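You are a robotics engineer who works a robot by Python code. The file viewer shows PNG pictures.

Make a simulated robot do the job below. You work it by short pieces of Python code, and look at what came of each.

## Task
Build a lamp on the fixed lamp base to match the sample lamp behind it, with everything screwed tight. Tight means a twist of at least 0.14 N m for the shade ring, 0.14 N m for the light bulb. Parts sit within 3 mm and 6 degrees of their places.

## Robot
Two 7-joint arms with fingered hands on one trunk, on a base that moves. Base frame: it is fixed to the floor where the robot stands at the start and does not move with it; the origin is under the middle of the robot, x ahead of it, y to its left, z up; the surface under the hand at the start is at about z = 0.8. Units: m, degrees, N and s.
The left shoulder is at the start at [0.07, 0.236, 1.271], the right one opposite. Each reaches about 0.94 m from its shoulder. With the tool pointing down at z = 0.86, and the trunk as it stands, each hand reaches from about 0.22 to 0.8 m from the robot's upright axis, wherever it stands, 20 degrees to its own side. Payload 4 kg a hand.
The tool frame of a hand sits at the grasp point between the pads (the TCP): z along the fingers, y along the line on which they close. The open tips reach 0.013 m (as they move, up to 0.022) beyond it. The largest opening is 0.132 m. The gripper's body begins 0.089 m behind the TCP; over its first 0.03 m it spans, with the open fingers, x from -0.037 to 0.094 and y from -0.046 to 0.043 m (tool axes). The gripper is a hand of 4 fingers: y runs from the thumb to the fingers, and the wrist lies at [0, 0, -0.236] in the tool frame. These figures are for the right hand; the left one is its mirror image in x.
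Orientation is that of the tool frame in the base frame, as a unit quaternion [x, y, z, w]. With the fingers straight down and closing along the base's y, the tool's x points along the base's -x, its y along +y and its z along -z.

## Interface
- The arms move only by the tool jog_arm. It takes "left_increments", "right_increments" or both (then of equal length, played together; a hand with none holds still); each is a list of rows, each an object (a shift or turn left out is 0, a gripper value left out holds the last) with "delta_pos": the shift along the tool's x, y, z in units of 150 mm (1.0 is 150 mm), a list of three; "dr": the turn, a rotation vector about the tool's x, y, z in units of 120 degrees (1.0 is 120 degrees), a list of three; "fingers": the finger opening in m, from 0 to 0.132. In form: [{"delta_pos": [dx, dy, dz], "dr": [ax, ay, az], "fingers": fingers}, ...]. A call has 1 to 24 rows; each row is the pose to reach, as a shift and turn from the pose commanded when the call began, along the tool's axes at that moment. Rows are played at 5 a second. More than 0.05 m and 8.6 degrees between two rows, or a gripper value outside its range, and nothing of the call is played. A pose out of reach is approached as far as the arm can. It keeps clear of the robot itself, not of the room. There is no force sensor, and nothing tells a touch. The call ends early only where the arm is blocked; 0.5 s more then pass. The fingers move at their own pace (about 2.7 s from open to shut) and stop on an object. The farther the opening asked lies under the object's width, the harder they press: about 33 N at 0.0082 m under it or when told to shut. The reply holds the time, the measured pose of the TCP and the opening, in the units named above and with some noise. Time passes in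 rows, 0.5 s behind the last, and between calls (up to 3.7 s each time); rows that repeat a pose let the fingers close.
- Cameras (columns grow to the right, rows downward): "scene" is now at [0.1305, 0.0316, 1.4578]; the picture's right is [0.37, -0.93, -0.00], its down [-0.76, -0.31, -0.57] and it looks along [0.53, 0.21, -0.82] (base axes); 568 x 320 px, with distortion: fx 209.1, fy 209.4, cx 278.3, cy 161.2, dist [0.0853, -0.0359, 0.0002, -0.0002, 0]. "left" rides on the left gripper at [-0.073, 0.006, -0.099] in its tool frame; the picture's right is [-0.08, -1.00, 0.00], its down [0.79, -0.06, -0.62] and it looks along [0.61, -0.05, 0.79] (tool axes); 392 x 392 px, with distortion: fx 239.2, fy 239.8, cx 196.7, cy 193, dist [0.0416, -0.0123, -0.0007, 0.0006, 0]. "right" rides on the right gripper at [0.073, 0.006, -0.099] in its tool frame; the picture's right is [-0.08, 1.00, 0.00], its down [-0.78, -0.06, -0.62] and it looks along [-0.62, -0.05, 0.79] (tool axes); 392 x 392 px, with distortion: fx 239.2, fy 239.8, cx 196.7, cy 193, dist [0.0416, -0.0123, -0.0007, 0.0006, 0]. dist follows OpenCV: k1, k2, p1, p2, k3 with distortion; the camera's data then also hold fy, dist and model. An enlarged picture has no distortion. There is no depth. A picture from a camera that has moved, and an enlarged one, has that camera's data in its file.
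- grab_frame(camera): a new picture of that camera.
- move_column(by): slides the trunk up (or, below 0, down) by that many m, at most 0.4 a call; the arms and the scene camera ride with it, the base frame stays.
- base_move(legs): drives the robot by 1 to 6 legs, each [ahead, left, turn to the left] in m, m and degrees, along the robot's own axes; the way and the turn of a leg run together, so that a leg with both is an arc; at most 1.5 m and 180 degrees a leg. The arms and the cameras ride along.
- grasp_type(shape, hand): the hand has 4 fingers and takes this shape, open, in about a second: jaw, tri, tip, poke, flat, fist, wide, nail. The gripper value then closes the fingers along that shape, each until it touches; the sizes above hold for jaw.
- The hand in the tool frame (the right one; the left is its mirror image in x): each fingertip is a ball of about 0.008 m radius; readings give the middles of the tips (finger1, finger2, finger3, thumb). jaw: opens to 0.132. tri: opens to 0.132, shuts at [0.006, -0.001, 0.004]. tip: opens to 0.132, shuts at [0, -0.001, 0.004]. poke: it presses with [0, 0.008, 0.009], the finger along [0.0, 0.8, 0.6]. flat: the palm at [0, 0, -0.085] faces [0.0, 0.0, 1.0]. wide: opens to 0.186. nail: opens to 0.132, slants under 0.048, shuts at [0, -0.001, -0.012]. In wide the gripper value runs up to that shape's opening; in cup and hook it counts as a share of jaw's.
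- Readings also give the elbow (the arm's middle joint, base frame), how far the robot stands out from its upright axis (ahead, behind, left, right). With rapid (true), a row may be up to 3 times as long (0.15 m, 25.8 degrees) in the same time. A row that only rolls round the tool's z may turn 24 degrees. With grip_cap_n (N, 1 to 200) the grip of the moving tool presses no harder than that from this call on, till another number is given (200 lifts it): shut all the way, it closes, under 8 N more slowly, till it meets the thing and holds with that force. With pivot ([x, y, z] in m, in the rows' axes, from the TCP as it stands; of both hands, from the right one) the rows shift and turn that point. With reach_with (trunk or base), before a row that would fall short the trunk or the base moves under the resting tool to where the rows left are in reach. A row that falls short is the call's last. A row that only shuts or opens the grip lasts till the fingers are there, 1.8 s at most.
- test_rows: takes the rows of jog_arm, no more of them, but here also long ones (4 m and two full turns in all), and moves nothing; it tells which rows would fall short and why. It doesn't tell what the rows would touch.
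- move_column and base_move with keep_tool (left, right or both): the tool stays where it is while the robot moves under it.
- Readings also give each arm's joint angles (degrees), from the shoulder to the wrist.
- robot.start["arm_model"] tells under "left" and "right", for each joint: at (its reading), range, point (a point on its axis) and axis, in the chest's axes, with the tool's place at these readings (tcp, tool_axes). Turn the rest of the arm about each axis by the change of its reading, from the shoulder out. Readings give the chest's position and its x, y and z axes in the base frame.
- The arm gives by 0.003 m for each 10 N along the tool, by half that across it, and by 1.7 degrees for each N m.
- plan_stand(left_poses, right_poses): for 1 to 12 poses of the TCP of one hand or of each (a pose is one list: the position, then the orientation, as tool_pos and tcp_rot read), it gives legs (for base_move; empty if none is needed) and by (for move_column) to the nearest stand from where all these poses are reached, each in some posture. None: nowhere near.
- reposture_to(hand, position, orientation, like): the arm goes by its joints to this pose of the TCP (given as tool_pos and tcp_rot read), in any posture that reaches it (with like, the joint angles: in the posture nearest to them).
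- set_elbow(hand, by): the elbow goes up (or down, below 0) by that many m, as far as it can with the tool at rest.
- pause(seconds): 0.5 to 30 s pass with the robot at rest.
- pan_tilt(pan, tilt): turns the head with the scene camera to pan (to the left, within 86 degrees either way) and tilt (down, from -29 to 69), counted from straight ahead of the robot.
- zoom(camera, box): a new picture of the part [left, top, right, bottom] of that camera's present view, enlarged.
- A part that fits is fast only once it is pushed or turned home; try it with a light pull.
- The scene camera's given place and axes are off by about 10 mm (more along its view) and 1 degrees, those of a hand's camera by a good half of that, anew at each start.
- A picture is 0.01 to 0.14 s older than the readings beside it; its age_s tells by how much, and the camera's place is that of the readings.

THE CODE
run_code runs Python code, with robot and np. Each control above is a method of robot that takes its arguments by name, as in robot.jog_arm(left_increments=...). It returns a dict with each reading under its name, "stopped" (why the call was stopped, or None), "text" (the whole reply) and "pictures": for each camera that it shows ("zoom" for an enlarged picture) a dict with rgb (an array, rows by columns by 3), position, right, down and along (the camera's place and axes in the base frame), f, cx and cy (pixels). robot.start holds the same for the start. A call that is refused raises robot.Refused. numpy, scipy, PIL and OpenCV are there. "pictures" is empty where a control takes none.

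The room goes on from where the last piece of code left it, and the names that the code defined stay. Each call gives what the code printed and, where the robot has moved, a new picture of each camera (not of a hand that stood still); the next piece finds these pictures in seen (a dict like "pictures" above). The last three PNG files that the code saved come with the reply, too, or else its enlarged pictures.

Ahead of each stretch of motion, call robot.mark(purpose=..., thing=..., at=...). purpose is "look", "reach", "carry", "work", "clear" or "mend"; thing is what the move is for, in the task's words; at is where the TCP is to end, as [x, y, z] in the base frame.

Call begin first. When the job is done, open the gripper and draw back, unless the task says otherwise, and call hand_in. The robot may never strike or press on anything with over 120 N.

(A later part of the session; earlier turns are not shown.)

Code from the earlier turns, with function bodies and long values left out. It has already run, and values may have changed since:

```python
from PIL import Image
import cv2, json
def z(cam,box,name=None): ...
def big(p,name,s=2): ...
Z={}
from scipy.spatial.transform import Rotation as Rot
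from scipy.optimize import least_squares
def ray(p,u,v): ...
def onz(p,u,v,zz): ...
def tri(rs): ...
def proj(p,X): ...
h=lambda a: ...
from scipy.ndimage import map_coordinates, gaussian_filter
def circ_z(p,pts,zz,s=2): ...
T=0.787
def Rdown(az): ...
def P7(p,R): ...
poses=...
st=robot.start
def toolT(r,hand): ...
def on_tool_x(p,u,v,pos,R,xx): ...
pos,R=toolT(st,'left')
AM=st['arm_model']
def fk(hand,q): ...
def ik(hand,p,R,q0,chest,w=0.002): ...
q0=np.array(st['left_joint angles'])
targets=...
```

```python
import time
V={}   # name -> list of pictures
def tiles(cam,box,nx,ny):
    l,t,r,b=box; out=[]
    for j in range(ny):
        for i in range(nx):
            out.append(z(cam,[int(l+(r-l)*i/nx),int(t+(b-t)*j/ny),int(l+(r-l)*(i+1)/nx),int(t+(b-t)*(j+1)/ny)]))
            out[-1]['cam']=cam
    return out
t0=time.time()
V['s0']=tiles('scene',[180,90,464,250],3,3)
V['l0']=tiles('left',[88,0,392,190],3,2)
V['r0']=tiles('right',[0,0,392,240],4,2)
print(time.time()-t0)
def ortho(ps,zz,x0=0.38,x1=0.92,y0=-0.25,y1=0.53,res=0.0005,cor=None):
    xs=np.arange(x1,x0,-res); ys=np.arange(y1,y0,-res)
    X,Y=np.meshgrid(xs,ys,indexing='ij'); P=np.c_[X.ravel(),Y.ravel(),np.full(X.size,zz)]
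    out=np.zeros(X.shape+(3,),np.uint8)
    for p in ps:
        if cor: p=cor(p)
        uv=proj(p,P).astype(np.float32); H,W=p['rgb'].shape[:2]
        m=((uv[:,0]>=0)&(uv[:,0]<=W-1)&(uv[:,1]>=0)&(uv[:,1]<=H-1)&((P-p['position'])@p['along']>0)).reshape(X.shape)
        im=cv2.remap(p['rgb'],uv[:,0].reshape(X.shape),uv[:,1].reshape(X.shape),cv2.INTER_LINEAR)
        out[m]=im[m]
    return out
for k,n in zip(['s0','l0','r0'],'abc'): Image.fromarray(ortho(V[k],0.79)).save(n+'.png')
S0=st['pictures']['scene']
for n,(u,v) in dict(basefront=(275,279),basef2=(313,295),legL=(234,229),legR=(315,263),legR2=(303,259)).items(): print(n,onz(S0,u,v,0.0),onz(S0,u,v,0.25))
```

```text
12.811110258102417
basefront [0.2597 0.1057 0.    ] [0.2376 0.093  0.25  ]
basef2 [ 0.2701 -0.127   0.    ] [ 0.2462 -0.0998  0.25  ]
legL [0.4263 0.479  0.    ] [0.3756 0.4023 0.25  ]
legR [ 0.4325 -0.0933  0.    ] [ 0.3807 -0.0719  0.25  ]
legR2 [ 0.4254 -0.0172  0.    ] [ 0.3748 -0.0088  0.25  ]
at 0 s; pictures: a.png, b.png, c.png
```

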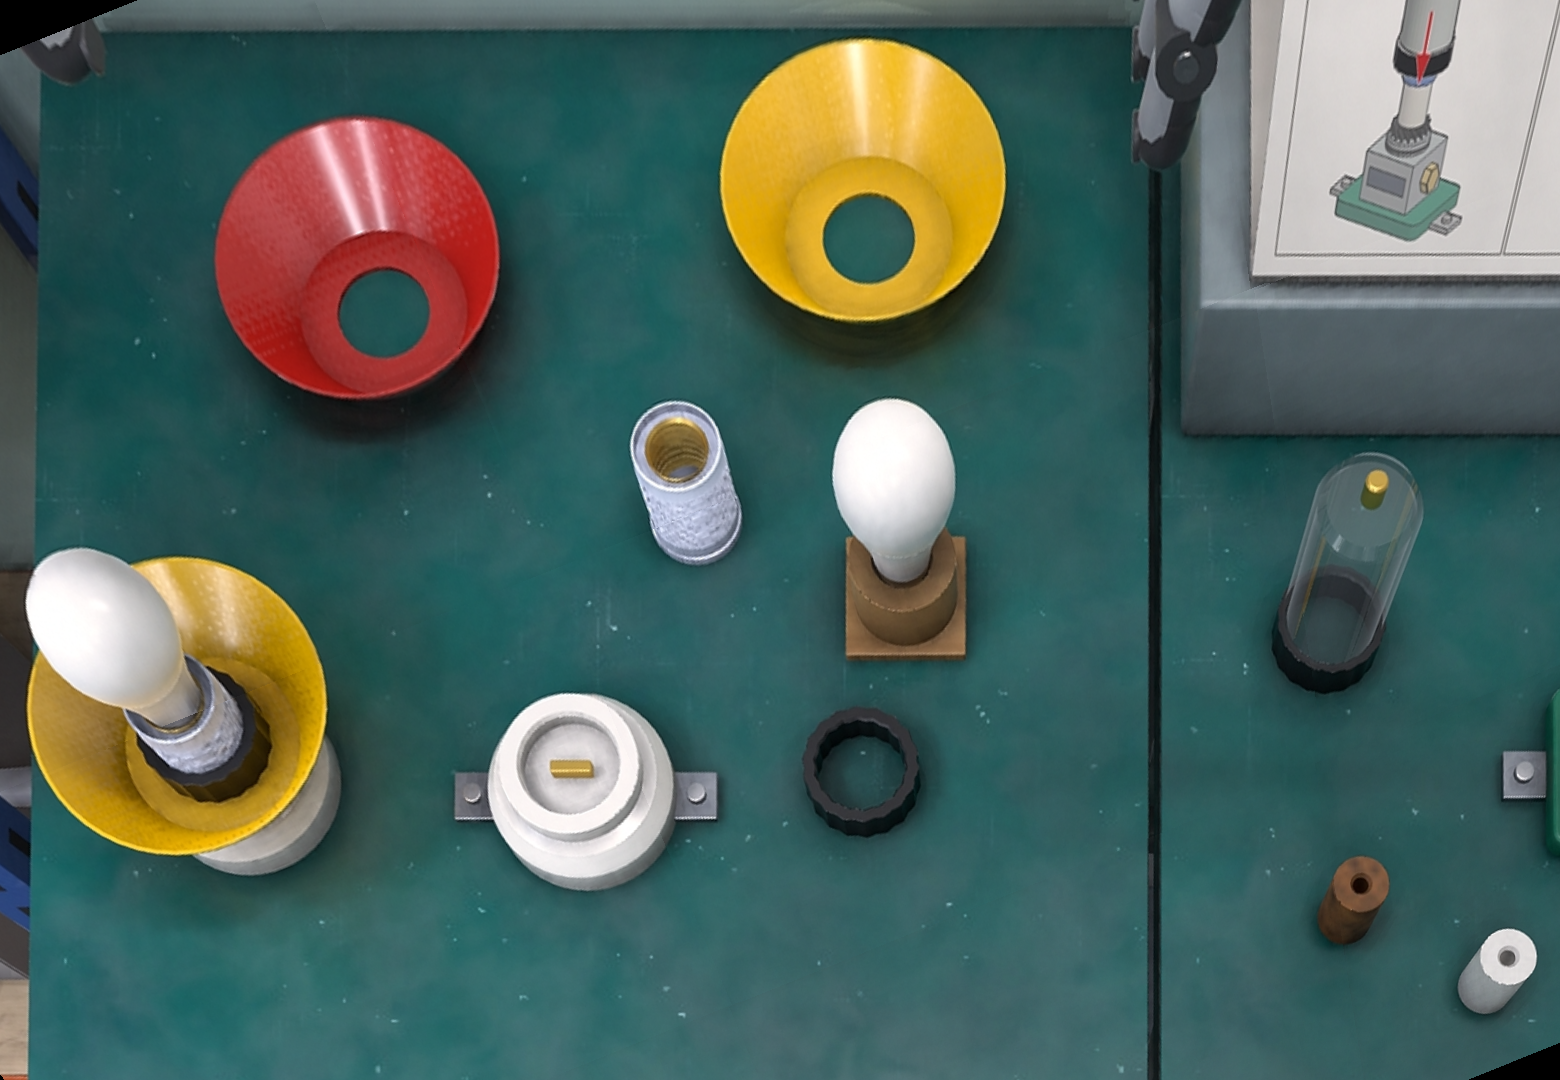

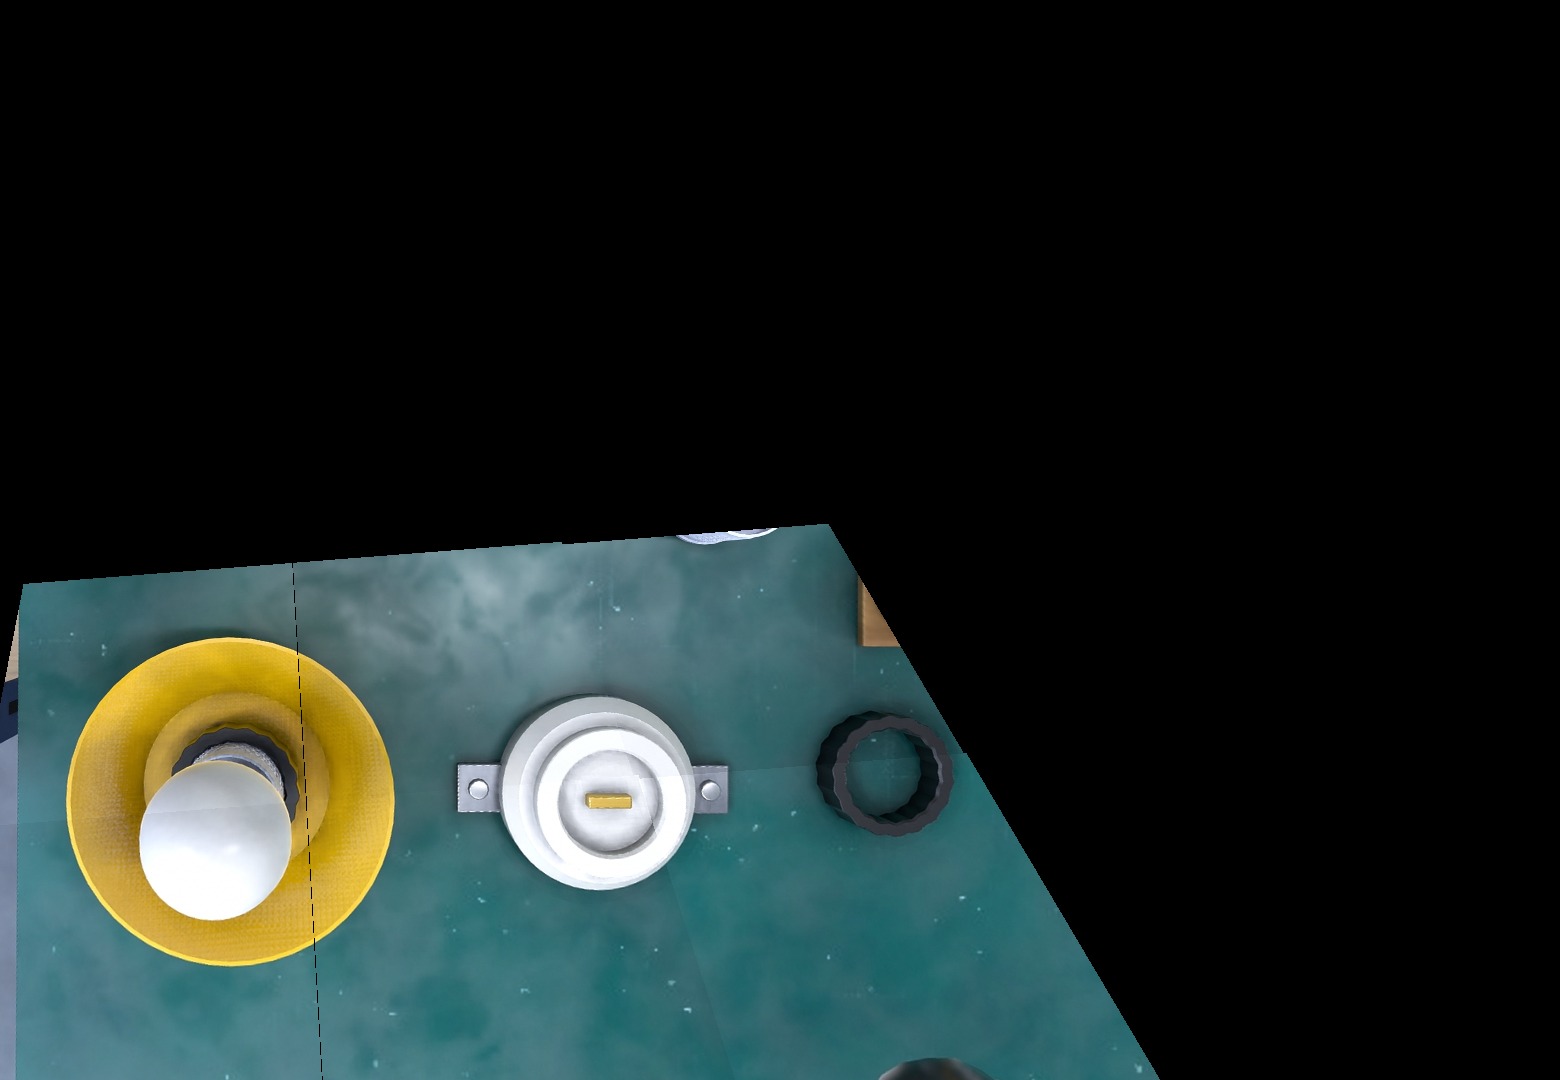

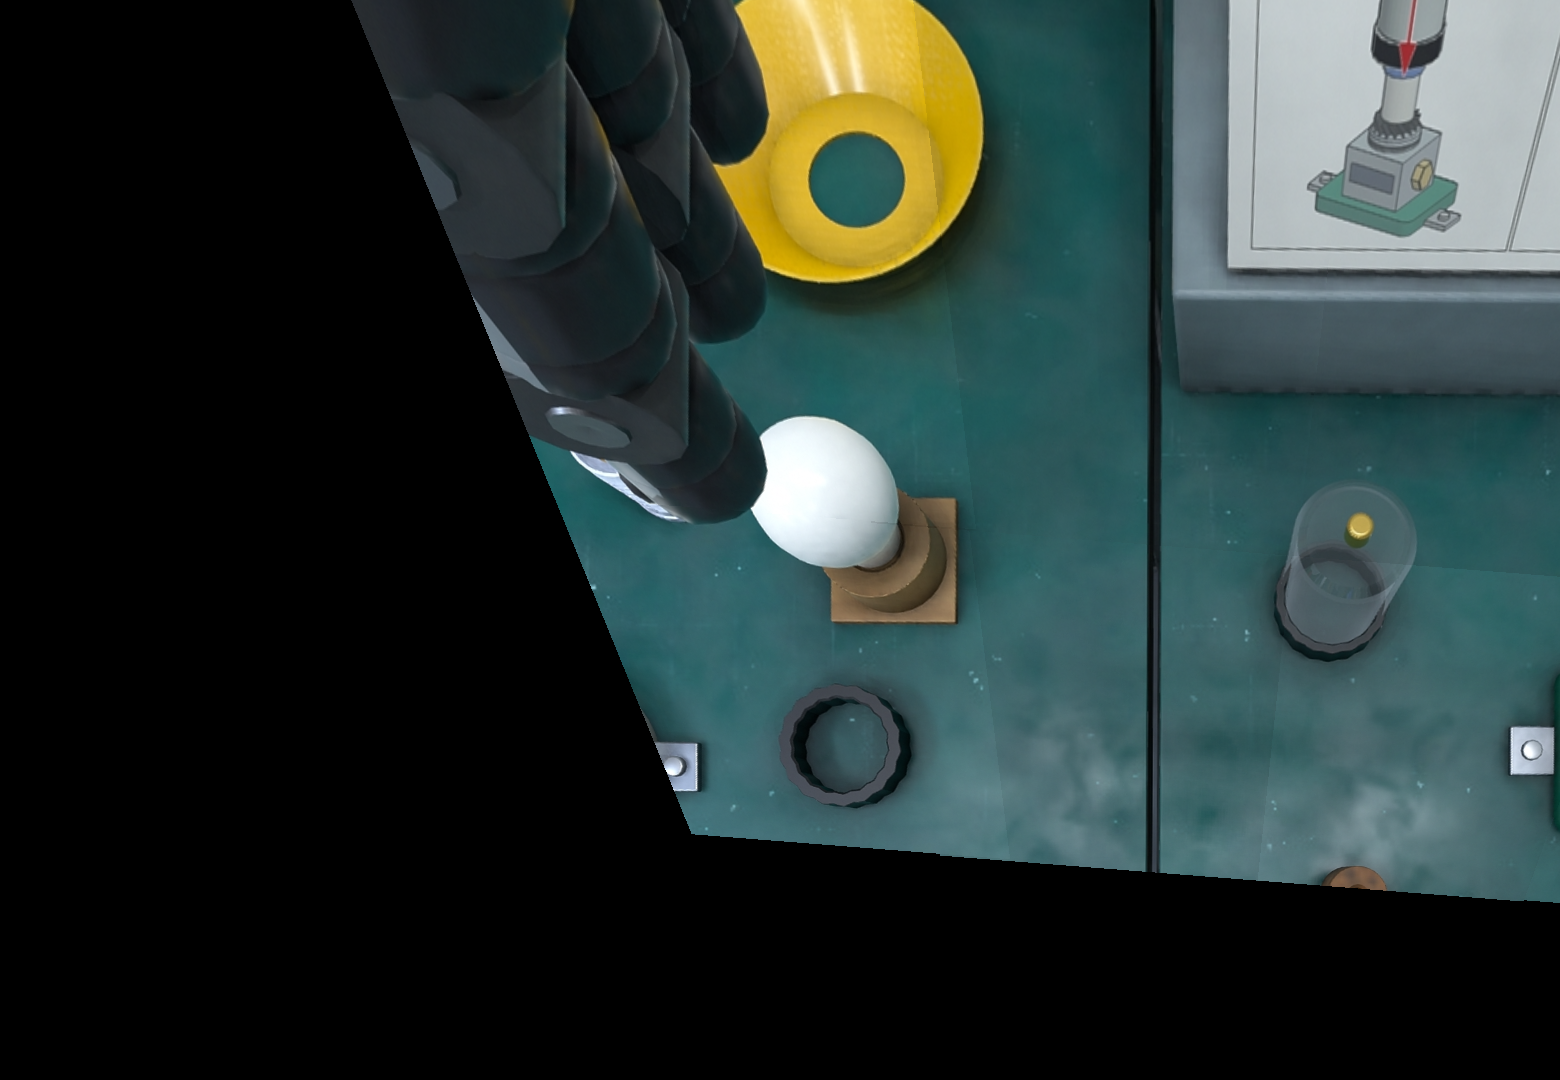

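```python
from scipy.ndimage import maximum_filter, minimum_filter, median_filter
from scipy.spatial import cKDTree
COR={'scene':np.zeros(6),'left':np.zeros(6),'right':np.zeros(6)}
VC={}  # per view small corrections
TZ=0.79
def axes(p):
    M=np.c_[p['right'],p['down'],p['along']]; U,_,Vt=np.linalg.svd(M); return U@Vt
def cor(p,C=None,vc=None):
    c=(COR if C is None else C)[p['cam']]
    if vc is None: vc=VC.get(p.get('view'),np.zeros(6))
    c=c+vc
    M=axes(p); q=dict(p); q['position']=p['position']+M@c[:3]; M2=M@Rot.from_rotvec(c[3:]).as_matrix()
    q['right'],q['down'],q['along']=M2.T; return q
def specks(p,zz,thr=5.0):
    im=p['rgb'].astype(float); g=im[...,0]*0.6+im[...,1]*0.2+im[...,2]*0.2
    o,d=ray(p,im.shape[1]/2,im.shape[0]/2); dist=abs((zz-o[2])/min(d[2],-0.2))
    s=float(np.clip(0.0007*p['f']/dist,0.9,4))
    D=gaussian_filter(g,s)-gaussian_filter(g,3*s)
    sm=gaussian_filter(im,(1.5*s,1.5*s,0)); green=(sm[...,1]>sm[...,0]+8)&(sm[...,1]>45)&(sm[...,2]<sm[...,1]+22)
    green=minimum_filter(green,int(9*s)|1)
    pk=(D==maximum_filter(D,int(7*s)|1))&(D>thr)&green
    out=[]
    for v,u in zip(*np.nonzero(pk)):
        k=int(3*s)+1
        if u<k or v<k or u>=D.shape[1]-k or v>=D.shape[0]-k: continue
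        W=np.clip(D[v-k:v+k+1,u-k:u+k+1]-0.4*D[v,u],0,None); yy,xx=np.mgrid[-k:k+1,-k:k+1]
        out.append((u+(W*xx).sum()/W.sum(),v+(W*yy).sum()/W.sum()))
    return out
F={}
def feats(name):
    L=[]
    for p in V[name]:
        p['view']=name
        for u,v in specks(p,TZ):
            x=(u-p['cx'])/p['f']; y=(v-p['cy'])/p['f']; L.append((x,y))
    F[name]=np.array(L)
def fplane(name,C=None,vc=None,tz=None,idx=None):
    q=cor(V[name][0],C,vc); f=F[name] if idx is None else F[name][idx]
    d=f[:,:1]*q['right']+f[:,1:]*q['down']+q['along']
    return (q['position']+d*(((TZ if tz is None else tz)-q['position'][2])/d[:,2])[:,None])[:,:2]
def match(a,b,rng=0.03,tol=0.0012):
    A=fplane(a);B=fplane(b); tb=cKDTree(B)
    prs=[(i,j) for i in range(len(A)) for j in tb.query_ball_point(A[i],rng)]
    if len(prs)<4: return []
    prs=np.array(prs); best=[]
    rs=np.random.RandomState(0); Ac=A[:,0]+1j*A[:,1]; Bc=B[:,0]+1j*B[:,1]
    for it in range(20000):
        (i,j),(k,l)=prs[rs.randint(len(prs),size=2)]
        if abs(Ac[i]-Ac[k])<0.04: continue
        s=(Bc[j]-Bc[l])/(Ac[i]-Ac[k])
        if abs(s-1)>0.07: continue
        T_=(Ac-Ac[i])*s+Bc[j]; dd,jj=tb.query(np.c_[T_.real,T_.imag]); m=np.nonzero(dd<tol*1.3)[0]
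        if len(m)>len(best): best=[(x,jj[x]) for x in m]
    for it in range(4):
        if len(best)<6: break
        I=np.array(best); Mx=np.linalg.lstsq(np.c_[A[I[:,0]],np.ones(len(I))],B[I[:,1]],rcond=None)[0]
        dd,jj=tb.query(np.c_[A,np.ones(len(A))]@Mx); best=[(x,jj[x]) for x in np.nonzero(dd<tol)[0]]
    return best
for k in V: feats(k); print(k,len(F[k]))
MT={}
for a,b in [('l0','s0'),('r0','s0')]:
    MT[a,b]=np.array(match(a,b)); print(a,b,len(MT[a,b]))
Z['lt1']=z('left',[0,90,100,220]); big(Z['lt1'],'a.png')
Z['lt2']=z('left',[292,150,392,250]); big(Z['lt2'],'b.png')
Z['rt1']=z('right',[290,105,392,235]); big(Z['rt1'],'c.png')
Z['rt2']=z('right',[0,160,100,260])
```

```text
s0 482
l0 100
r0 578
l0 s0 57
r0 s0 76
at 0 s; pictures: a.png, b.png, c.png
```

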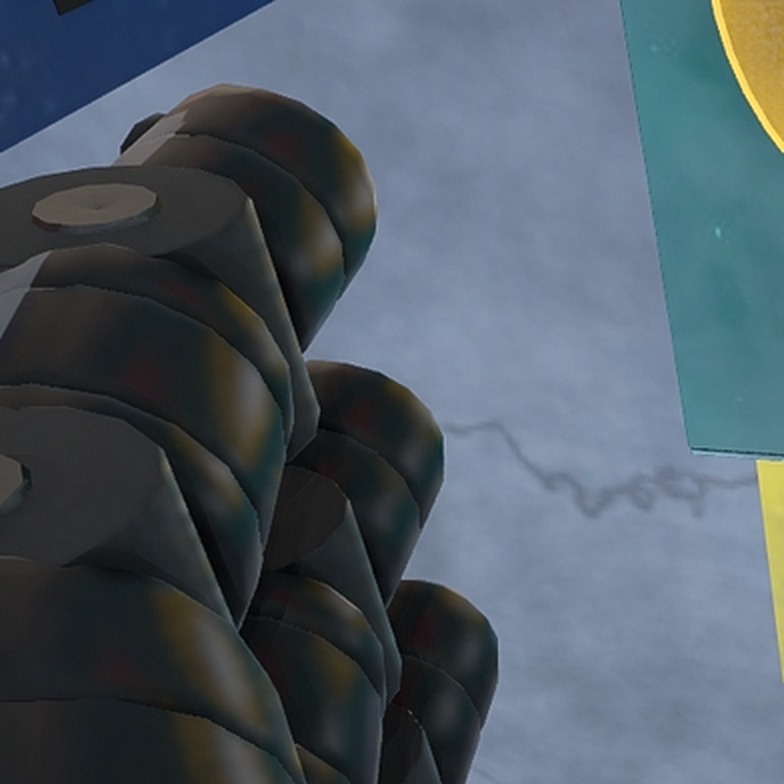

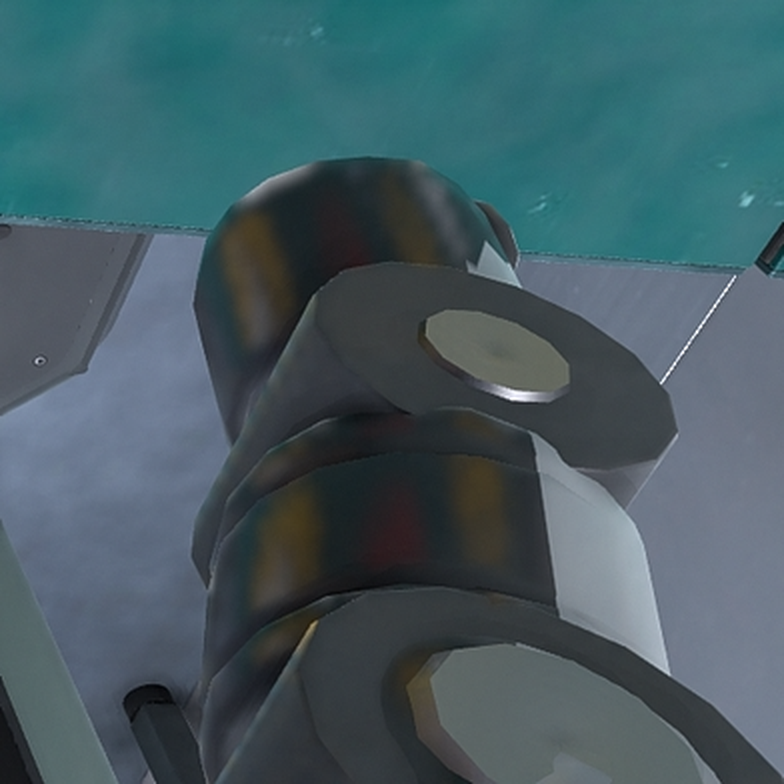

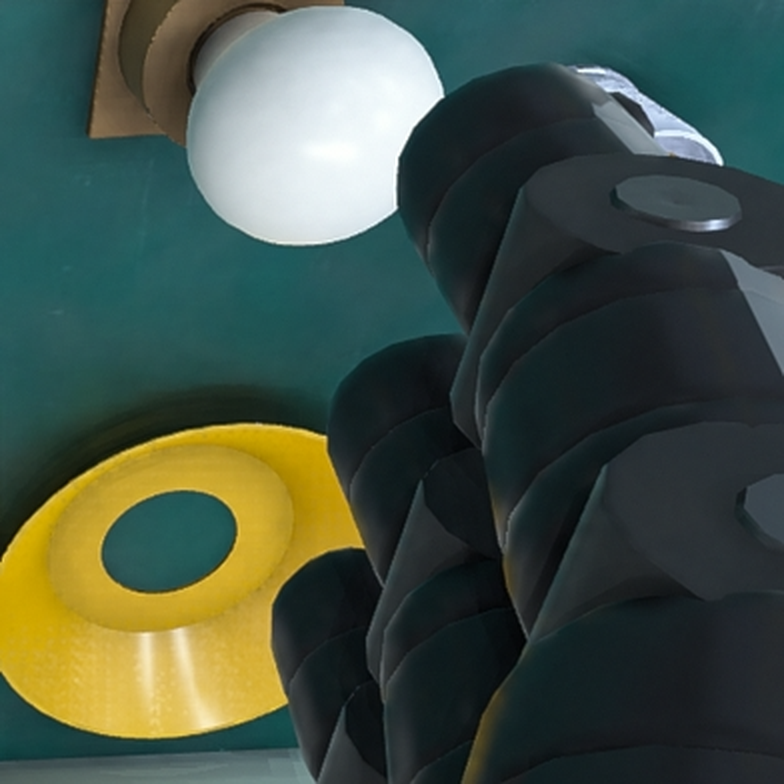

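```python
PRI={'scene':np.r_[.008,.008,.014,np.radians([.8,.8,.8])],'left':np.r_[.004,.004,.006,np.radians([.45,.45,.45])],'right':np.r_[.004,.004,.006,np.radians([.45,.45,.45])]}
EXTRA=[]  # functions (C,vcs,tz)->residuals
def BA(verbose=True):
    global TZ
    views=sorted({v for k in MT for v in k})
    def unpack(x):
        C={c:x[6*i:6*i+6]*PRI[c] for i,c in enumerate(PRI)}; tz=0.8+x[18]*0.02
        vcs={v:x[19+6*i:25+6*i]*np.r_[[.0004]*3,np.radians([.06]*3)] for i,v in enumerate(views)}
        return C,vcs,tz
    def f(x,parts=False):
        C,vcs,tz=unpack(x); out=[]
        for (a,b),I in MT.items():
            r=((fplane(a,C,vcs[a],tz,I[:,0])-fplane(b,C,vcs[b],tz,I[:,1]))/0.0003).ravel()
            out.append(r/(1+(r/2)**2)**0.25)
        for e in EXTRA: out.append(e(C,vcs,tz))
        if parts: return out
        return np.concatenate([x]+out)
    s=least_squares(f,np.zeros(19+6*len(views)))
    C,vcs,TZ=unpack(s.x); COR.update(C); VC.update(vcs)
    cov=np.linalg.inv(s.jac.T@s.jac); sd=np.sqrt(np.diag(cov))
    if verbose:
        for i,c in enumerate(PRI): print(c,np.round(C[c][:3]*1000,1),np.round(np.degrees(C[c][3:]),2),'sd',np.round(sd[6*i:6*i+3]*PRI[c][:3]*1000,1),np.round(np.degrees(sd[6*i+3:6*i+6]*PRI[c][3:]),2))
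        print('TZ',round(TZ,4),'sd',round(sd[18]*20,1),'rms',[round(float(np.sqrt((r**2).mean())),2) for r in f(s.x,True)])
        print({v:np.round(np.r_[vcs[v][:3]*1000,np.degrees(vcs[v][3:])],2).tolist() for v in views})
BA()
def ball_outline(p,c,r,n=60):
    d=c-p['position']; L=np.linalg.norm(d); d/=L; a=np.cross(d,[0.3,0.5,0.8]); a/=np.linalg.norm(a); b=np.cross(d,a)
    t=np.linspace(0,2*np.pi,n); rr=r*np.sqrt(1-(r/L)**2)
    return proj(p,c-d*r*r/L+rr*(np.outer(np.cos(t),a)+np.outer(np.sin(t),b)))
def overlay(p,curves,name,s=2,ret=False):
    im=cv2.resize(p['rgb'],None,fx=s,fy=s,interpolation=cv2.INTER_CUBIC).copy()
    cols=[(255,0,0),(0,255,0),(255,0,255),(0,128,255),(255,128,0),(0,255,255)]
    for i,uv in enumerate(curves):
        pts=np.round((np.clip(uv,-3000,3000)*s+0.5*(s-1))*8).astype(np.int32)
        cv2.polylines(im,[pts],False,cols[i%6],1,cv2.LINE_AA,3)
    if ret: return im
    Image.fromarray(im).save(name)
def tips(r,hand):
    pos,R=toolT(r,hand); return pos+R.apply(np.array(r[hand+'_fingertips']))
for k in Z: Z[k]['cam']={'s':'scene','l':'left','r':'right'}[k[0]]; Z[k]['view']=k[0]+'0'
ims=[overlay(cor(Z[k]),[ball_outline(cor(Z[k]),c,0.008) for c in tips(st,hd)],None,ret=True) for k,hd in [('lt1','left'),('lt2','left'),('rt1','right'),('rt2','right')]]
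Image.fromarray(np.hstack(ims[:2])).save('a.png');Image.fromarray(np.hstack(ims[2:])).save('b.png')
ims=[overlay(cor(Z[k]),[ball_outline(cor(Z[k]),c,0.008) for c in tips(st,hd)],None,ret=True) for k,hd in [('s_lh','left'),('s_rh','right')]]
Image.fromarray(np.vstack(ims)).save('c.png')
```

```text
scene [ 3.1 -7.3  1.3] [ 0.9   0.06 -0.02] sd [3.4 3.5 5.9] [0.08 0.17 0.23]
left [ 3.8 -0.4 -3.5] [ 0.18 -0.1  -0.27] sd [3.6 3.4 3.5] [0.09 0.18 0.22]
right [ 3.6 -4.1 -1.3] [-0.65  0.14 -0.13] sd [3.6 3.1 3.4] [0.09 0.18 0.22]
TZ 0.8051 sd 5.1 rms [0.55, 0.85]
{'l0': [0.04, -0.0, -0.02, 0.0, -0.0, -0.0], 'r0': [0.04, -0.04, -0.01, -0.01, 0.0, -0.0], 's0': [0.01, -0.02, 0.0, 0.01, 0.0, -0.0]}
at 0 s; pictures: a.png, b.png, c.png
```

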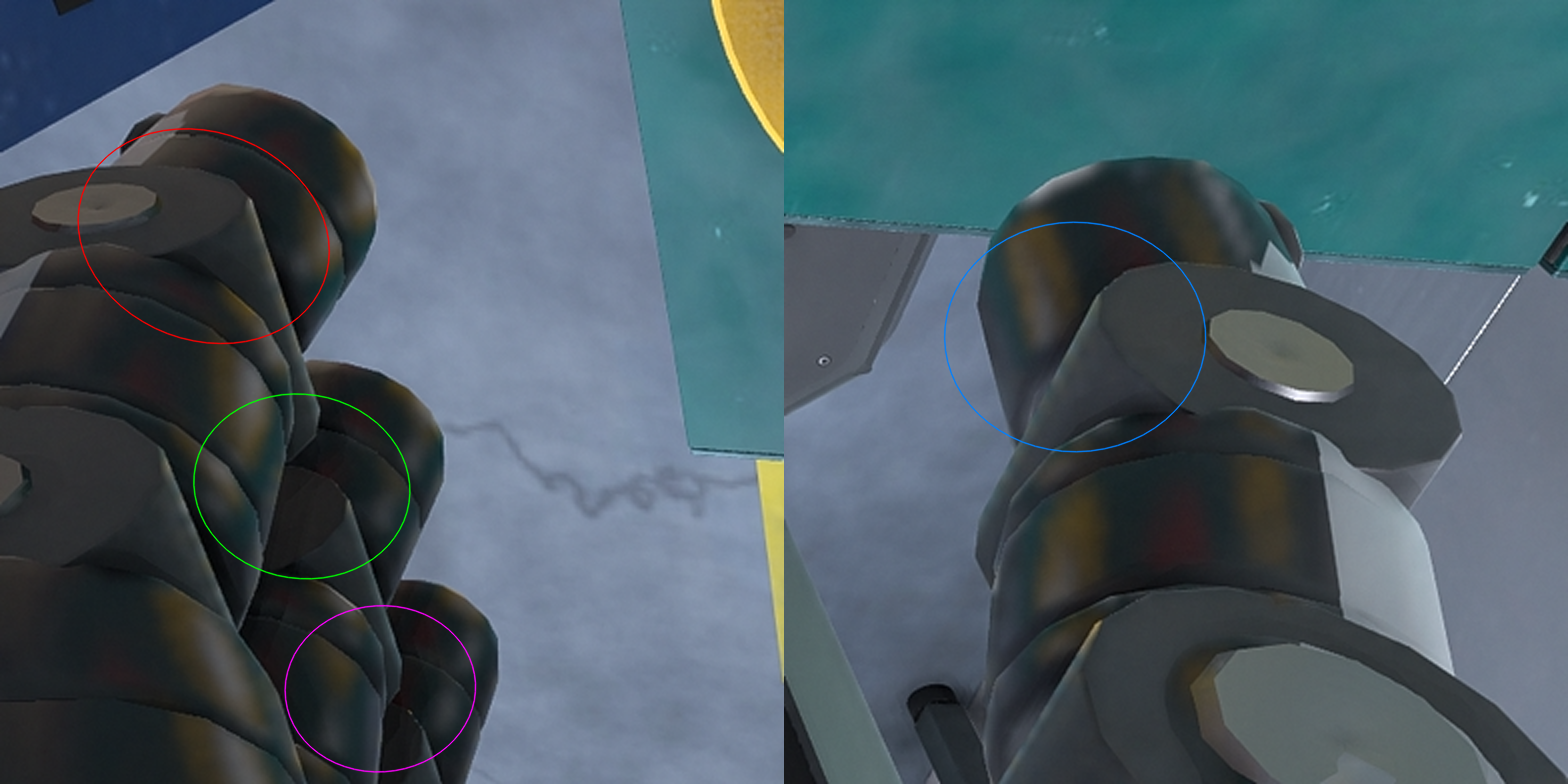

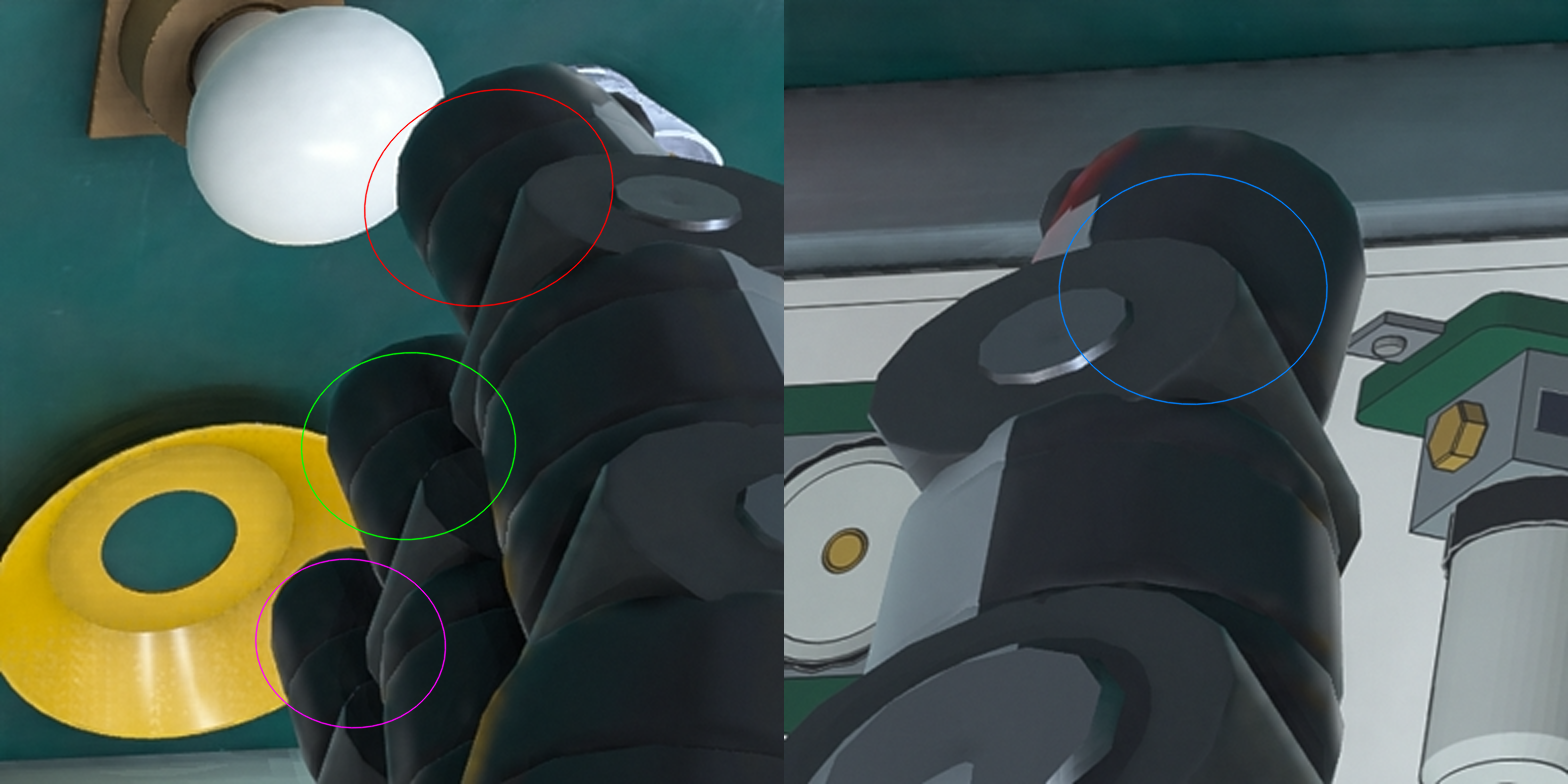

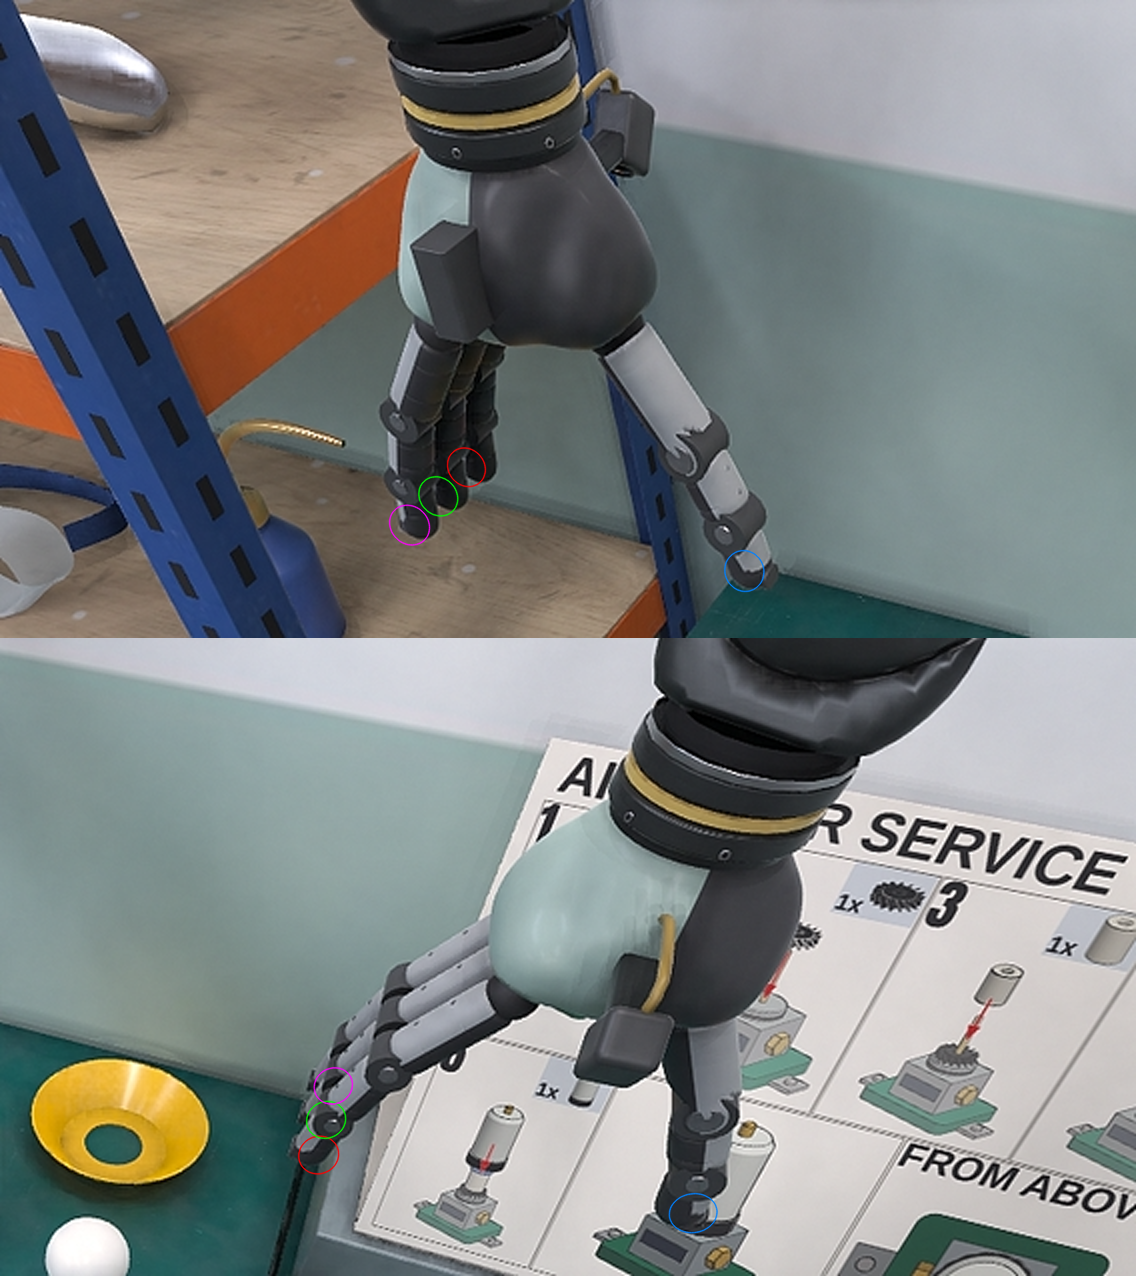

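```python
sil={'lt1':('left',{0:[(260,88),(310,108),(350,145),(375,200)],1:[(345,360),(395,378),(428,412),(443,455)],2:[(420,581),(465,597),(492,630),(497,665)]}),
'lt2':('left',{3:[(196,300),(203,250),(240,200),(300,168),(365,156),(420,166)]}),
'rt1':('right',{0:[(398,185),(405,145),(440,100),(490,72),(540,64)],1:[(329,425),(338,385),(375,350),(430,336)],2:[(272,625),(278,595),(310,563),(350,549)]}),
'rt2':('right',{3:[(580,265),(572,210),(530,160),(460,130),(390,128)]})}
NOM={'right':np.array([[0.023,0.074,0.005],[0,0.074,0.005],[-0.023,0.074,0.005],[0,-0.076,0.004]])}
NOM['left']=NOM['right']*[-1,1,1]
def tips_nom(r,hand):
    pos,R=toolT(r,hand); return pos+R.apply(0.5*(NOM[hand]+np.array(r[hand+'_fingertips'])))
def e_tips(C,vcs,tz):
    out=[]
    for k,(hd,dd) in sil.items():
        q=cor(Z[k],C,np.zeros(6)); tp=tips_nom(st,hd)
        for i,pts in dd.items():
            for u,v in pts:
                o,d=ray(q,h(u),h(v)); out.append((np.linalg.norm(np.cross(tp[i]-o,d))-(0.0085 if i<3 else 0.0095))/0.0015)
    for k,hd,dd in [('s_lh','left',{2:(419,520),1:(452,491),0:(481,465),3:(752,568)}),('s_rh','right',{0:(310,508),3:(686,580)})]:
        q=cor(Z[k],C,vcs['s0']); tp=tips_nom(st,hd)
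        for i,(u,v) in dd.items():
            o,d=ray(q,h(u),h(v)); out+=list(np.cross(tp[i]-o,d)/0.002)
    return np.array(out)
EXTRA[:]=[e_tips]
BA()
def cz(k,pts,dz): return circ_z(cor(Z[k]),pts,TZ+dz)
print('key',tri([ray(cor(Z['s_base']),h(560),h(232)),ray(cor(Z['l_base']),h(404),h(421))]))
for dz in (0.026,0.028,0.03): print('base top',cz('s_base',[(363,228),(749,232),(560,72),(552,389)],dz),cz('l_base',[(240,440),(591,375),(450,236),(370,600)],dz))
print('sock bottom',cz('s_sock',[(414,415),(711,420),(562,535),(460,497),(665,497)],0))
print('sock top',cz('s_sock',[(433,230),(721,235),(575,126),(572,340)],0.042))
print('ring',cz('s_ring',[(370,380),(398,435),(450,484),(517,512),(590,521),(660,508),(720,474),(762,422)],0))
print('shade hole',cz('s_shade',[(456,388),(658,403),(550,326),(568,469)],0.002))
print('bulb tri',tri([ray(cor(Z['s_bulb']),h(594),h(215)),ray(cor(Z['r_all']),h(523),h(399))]))
for n,a,b in [('sample bulb',(523,180),(368,506)),('flat',(580,372),(409,390)),('rim',(560,311),(394,397))]:
    print(n,tri([ray(cor(Z['s_samp']),h(a[0]),h(a[1])),ray(cor(Z['l_samp']),h(b[0]),h(b[1]))]))
S0=dict(st['pictures']['scene'],cam='scene',view='s0'); L0=dict(st['pictures']['left'],cam='left',view='l0')
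for zz in (0.6,0.8,0.9,1.0,1.1,1.2): print(zz,onz(cor(S0),163,62,zz),onz(cor(S0),196,150,zz),onz(cor(S0),135,0,zz),onz(cor(L0),90,58,zz))
Z['s_left']=z('scene',[0,0,284,200]); big(Z['s_left'],'a.png')
```

```text
scene [ 5.7 -4.5 -5.2] [ 0.88 -0.23 -0.44] sd [1.4 0.9 1.2] [0.08 0.11 0.12]
left [-0.1  1.8 -2.6] [ 0.21  0.22 -0.66] sd [0.6 0.5 0.7] [0.09 0.1  0.12]
right [ 0.8 -3.  -1.4] [-0.61  0.44 -0.54] sd [0.6 0.5 0.8] [0.09 0.11 0.11]
TZ 0.8012 sd 1.0 rms [0.55, 0.87, 0.39]
{'l0': [0.03, -0.08, -0.11, 0.01, 0.01, -0.02], 'r0': [0.03, -0.19, -0.1, -0.0, 0.01, -0.01], 's0': [0.01, -0.01, -0.0, 0.0, -0.0, -0.0]}
key (array([0.5328, 0.2385, 0.8283]), [0.00041397915411627755, 0.0004139791541161375])
base top [0.5346 0.2396 0.8272 0.0339] [0.531  0.2362 0.8272 0.0342]
base top [0.5334 0.239  0.8292 0.0338] [0.5316 0.2369 0.8292 0.034 ]
base top [0.5321 0.2383 0.8312 0.0337] [0.5321 0.2376 0.8312 0.0338]
sock bottom [0.6752 0.1854 0.8012 0.0229]
sock top [0.6758 0.1856 0.8432 0.0214]
ring [0.5428 0.1001 0.8012 0.0288]
shade hole [0.8167 0.1    0.8032 0.0234]
bulb tri (array([0.6305, 0.0793, 0.8791]), [2.591123298287934e-05, 2.591123298282139e-05])
sample bulb (array([0.5396, 0.4095, 0.9075]), [0.00012099036665211217, 0.00012099036665203108])
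flat (array([0.5406, 0.4104, 0.8278]), [0.0008754234409156409, 0.000875423440915436])
rim (array([0.5437, 0.4124, 0.8497]), [0.001901657596830823, 0.0019016575968308514])
0.6 [1.2019 1.3769 0.6   ] [0.6054 0.6848 0.6   ] [2.0012 2.3692 0.6   ] [0.5179 0.603  0.6   ]
0.8 [0.9548 1.0645 0.8   ] [0.4962 0.5326 0.8   ] [1.5692 1.8273 0.8   ] [0.5564 0.5276 0.8   ]
0.9 [0.8312 0.9084 0.9   ] [0.4416 0.4564 0.9   ] [1.3531 1.5563 0.9   ] [0.5757 0.49   0.9   ]
1.0 [0.7076 0.7522 1.    ] [0.387  0.3803 1.    ] [1.1371 1.2854 1.    ] [0.5949 0.4523 1.    ]
1.1 [0.584 0.596 1.1  ] [0.3324 0.3042 1.1   ] [0.921  1.0145 1.1   ] [0.6142 0.4146 1.1   ]
1.2 [0.4604 0.4399 1.2   ] [0.2778 0.2281 1.2   ] [0.705  0.7435 1.2   ] [0.6334 0.3769 1.2   ]
at 0 s; pictures: a.png
```

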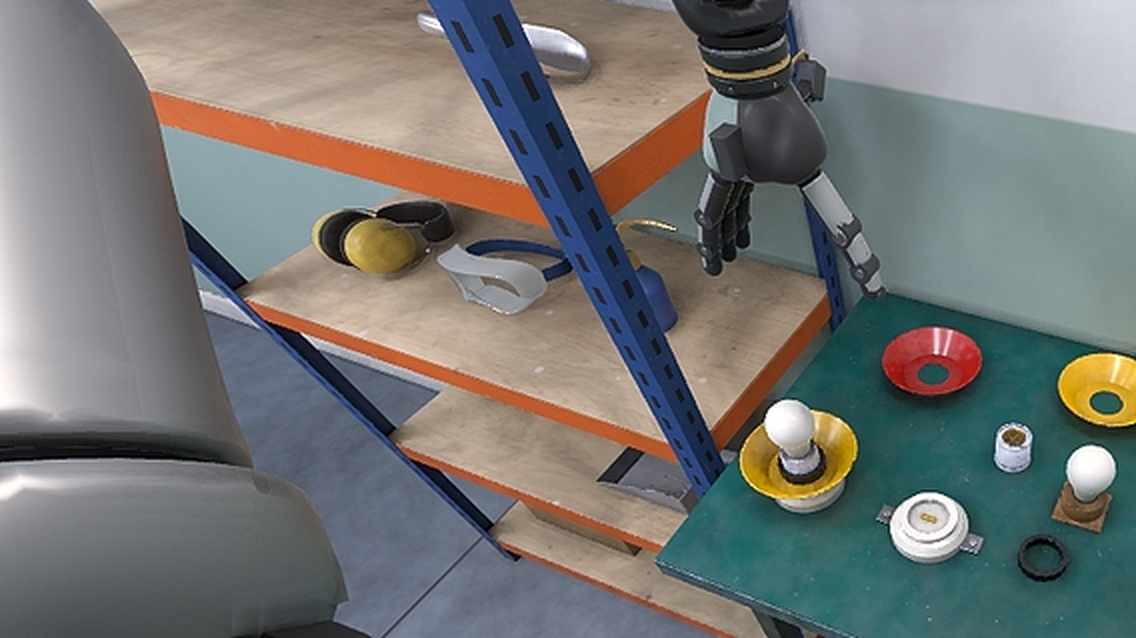

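```python
Z['s_left'].update(cam='scene',view='s0')
def azl(p,u,v):
    o,d=ray(p,u,v); return o[:2],d[:2]/np.linalg.norm(d[:2])
def isect(a,b):
    t=np.linalg.solve(np.c_[a[1],-b[1]],b[0]-a[0]); return a[0]+t[0]*a[1]
sl=[azl(cor(Z['s_left']),h(u),h(v)) for u,v in [(432,5),(472,5),(510,5)]]
ll=[azl(cor(L0),u,v) for u,v in [(2,66),(2,92),(2,111)]]
for a in sl: print([isect(a,b) for b in ll])
r=robot.grab_frame(camera='left'); print(r.keys())
for i in range(4):
    r=robot.grab_frame(camera='left'); print(r.get('left_tool_pos'),r.get('left_tcp_rot'),r['pictures']['left']['position'],r['pictures']['left']['right'])
targets=dict(sock=[0.675,0.185,0.83],base=[0.533,0.238,0.84],baseH=[0.533,0.238,0.99],ring=[0.543,0.1,0.81],bulb=[0.63,0.079,0.88],shade=[0.817,0.1,0.82],shadeH=[0.817,0.1,0.92])
for dx,dy,th,dz in [(0.1,-0.03,-10,0),(0.1,-0.05,-10,0),(0.09,-0.05,-12,0),(0.11,-0.05,0,-0.06)]:
    print(dx,dy,th,dz); Rb=Rot.from_euler('z',th,degrees=True)
    for n,t in targets.items():
        q,e=ik('left',Rb.inv().apply(np.array(t)-[dx,dy,dz]),Rb.inv()*Rdown(200),np.r_[q0[:6],-35],np.array(st['chest position']),w=0.01)
        print('  ',n,np.round(q),round(e,1),np.round(Rb.apply(fk('left',q)[2][3]+np.array(st['chest position']))+[dx,dy,dz],2))
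Z['s_floor']=z('scene',[190,190,410,320]); big(Z['s_floor'],'a.png')
```

```text
[array([0.5417, 0.6336]), array([0.5249, 0.6086]), array([0.5143, 0.5928])]
[array([0.5523, 0.6042]), array([0.5369, 0.583 ]), array([0.5271, 0.5695])]
[array([0.5623, 0.5764]), array([0.5483, 0.5585]), array([0.5395, 0.5472])]
dict_keys(['stopped', 'text', 'taken', 'pictures'])
None None [0.6348 0.3734 1.2058] [ 0.0778 -0.997   0.0006]
None None [0.6348 0.3734 1.2058] [ 0.0778 -0.997   0.0006]
None None [0.6348 0.3734 1.2058] [ 0.0778 -0.997   0.0006]
None None [0.6348 0.3734 1.2058] [ 0.0778 -0.997   0.0006]
0.1 -0.03 -10 0
   sock [  98.   44. -128.   94.  -58.    4.  -11.] 0.0 [0.51 0.36 1.29]
   base [ 107.   63. -137.  123.  -59.  -10.   -7.] 0.0 [0.43 0.46 1.3 ]
   baseH [ 130.   69. -131.  132.  -79.    9.   -1.] 0.0 [0.39 0.48 1.35]
   ring [  95.   39. -127.  116.  -58.  -11.   13.] 0.0 [0.53 0.34 1.28]
   bulb [ 102.   35. -122.  104.  -63.    4.    7.] 0.0 [0.53 0.31 1.32]
   shade [  88.   13. -131.   42.  -58.   29.  -22.] 0.0 [0.56 0.18 1.24]
   shadeH [  99.   17. -128.   52.  -66.   29.  -23.] 0.0 [0.56 0.21 1.31]
0.1 -0.05 -10 0
   sock [  99.   46. -129.   94.  -57.    5.  -13.] 0.0 [0.5  0.35 1.29]
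   base [ 109.   67. -139.  122.  -59.   -9.  -10.] 0.0 [0.42 0.45 1.3 ]
   baseH [ 131.   72. -131.  131.  -81.    8.   -5.] 0.0 [0.37 0.47 1.34]
   ring [  95.   42. -128.  117.  -57.  -11.   10.] 0.0 [0.52 0.33 1.28]
   bulb [ 103.   38. -123.  106.  -63.    3.    5.] 0.0 [0.52 0.31 1.32]
   shade [  89.   16. -131.   44.  -58.   28.  -24.] 0.0 [0.56 0.18 1.24]
   shadeH [ 100.   20. -128.   53.  -66.   28.  -24.] 0.0 [0.55 0.2  1.31]
0.09 -0.05 -12 0
   sock [ 100.   48. -130.   93.  -57.    5.  -14.] 0.0 [0.5  0.35 1.29]
   base [ 110.   69. -140.  122.  -60.   -9.  -11.] 0.0 [0.41 0.45 1.3 ]
   baseH [ 132.   75. -131.  130.  -84.    8.   -6.] 0.0 [0.37 0.47 1.33]
   ring [  96.   45. -129.  117.  -57.  -11.    9.] 0.0 [0.51 0.33 1.28]
   bulb [ 103.   40. -124.  105.  -63.    4.    5.] 0.0 [0.52 0.31 1.32]
   shade [  88.   18. -132.   43.  -57.   29.  -24.] 0.0 [0.55 0.18 1.24]
   shadeH [ 100.   22. -129.   52.  -66.   29.  -25.] 0.0 [0.55 0.2  1.31]
0.11 -0.05 0 -0.06
   sock [ 103.   34. -124.   91.  -63.   11.  -14.] 0.0 [0.48 0.36 1.26]
   base [ 112.   54. -131.  122.  -64.   -1.   -6.] 0.0 [0.39 0.45 1.28]
   baseH [ 132.   56. -124.  126.  -79.   19.   -4.] 0.0 [0.35 0.46 1.34]
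   ring [ 101.   32. -122.  117.  -63.   -3.   12.] 0.0 [0.49 0.34 1.25]
   bulb [ 107.   26. -117.  101.  -68.   11.    4.] 0.0 [0.49 0.31 1.29]
   shade [  93.   -1. -142.   36.  -56.   43.  -21.] 0.0 [0.53 0.16 1.21]
   shadeH [ 104.    0. -139.   41.  -65.   46.  -25.] 0.0 [0.52 0.16 1.27]
at 0 s; pictures: a.png
```

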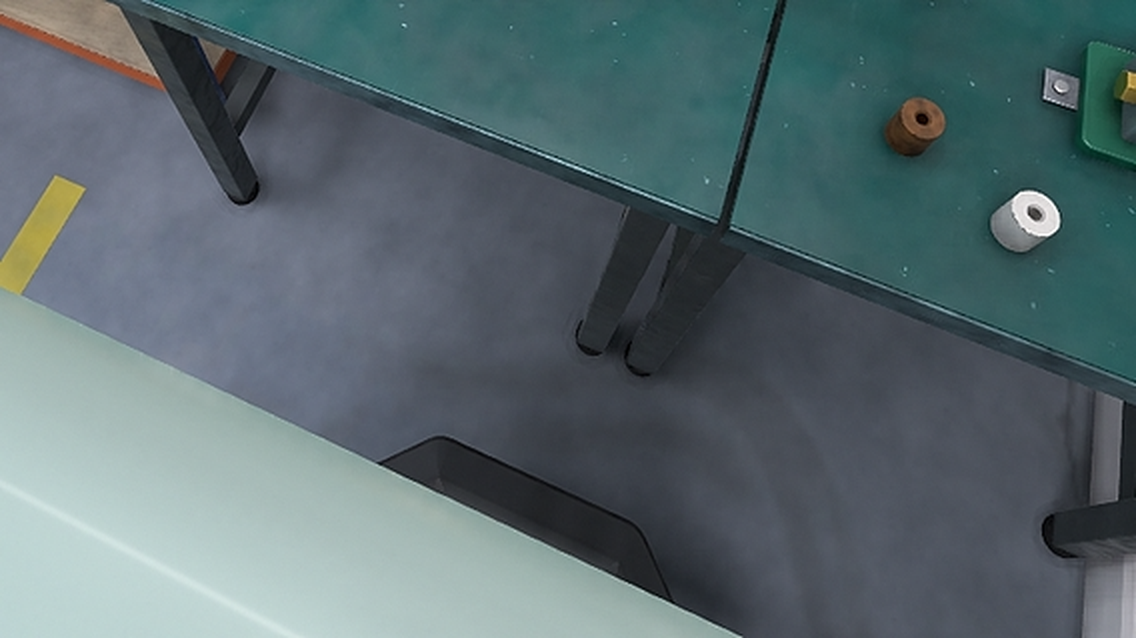

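```python
robot.mark(purpose='reach',thing='lamp socket',at=[0.675,0.185,0.832])
r=robot.base_move(legs=[[0.105,-0.035,-10]])
print(r['text']); last=r
```

```text
time: 1.9
left_tool_pos: [0.7205, 0.2186, 1.1072]
left_tcp_rot: [0.088, 0.996, -0.001, -0.001]
left_finger_gap: 0.1318
left_shape: jaw
left_fingertips: [[-0.0229, 0.0746, 0.0053], [0.0001, 0.0741, 0.0057], [0.0229, 0.0732, 0.0054], [0.0003, -0.0761, 0.0031]]
left_joint angles: [130.2, 44.6, -128.0, 87.4, -83.9, 27.6, -145.1]
left_elbow: [0.4661, 0.3627, 1.4277]
right_tool_pos: [0.6343, -0.2289, 1.1092]
right_tcp_rot: [0.088, 0.996, -0.001, -0.002]
right_finger_gap: 0.1321
right_shape: jaw
right_fingertips: [[0.0231, 0.0732, 0.0049], [-0.0001, 0.0737, 0.0051], [-0.0228, 0.0743, 0.0046], [-0.0004, -0.0753, 0.0043]]
right_joint angles: [119.5, 18.2, -107.4, 88.0, -83.8, 28.0, 67.0]
right_elbow: [0.4093, -0.4195, 1.4308]
trunk travel left (down, up): [-0.75, 0.19]
robot x, y, heading: [0.1038, -0.0435, -10.1]
stands out: [0.664, 0.288, 0.547, 0.39]
chest position: [0.1067, -0.0435, 1.2696]
chest axes: [[0.9845, -0.1754, -0.0044], [0.1754, 0.9845, -0.0007], [0.0044, -0.0001, 1.0]]
head pan, tilt: [21.9, 55.2]
at 2 s; pictures: scene, right, left
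```

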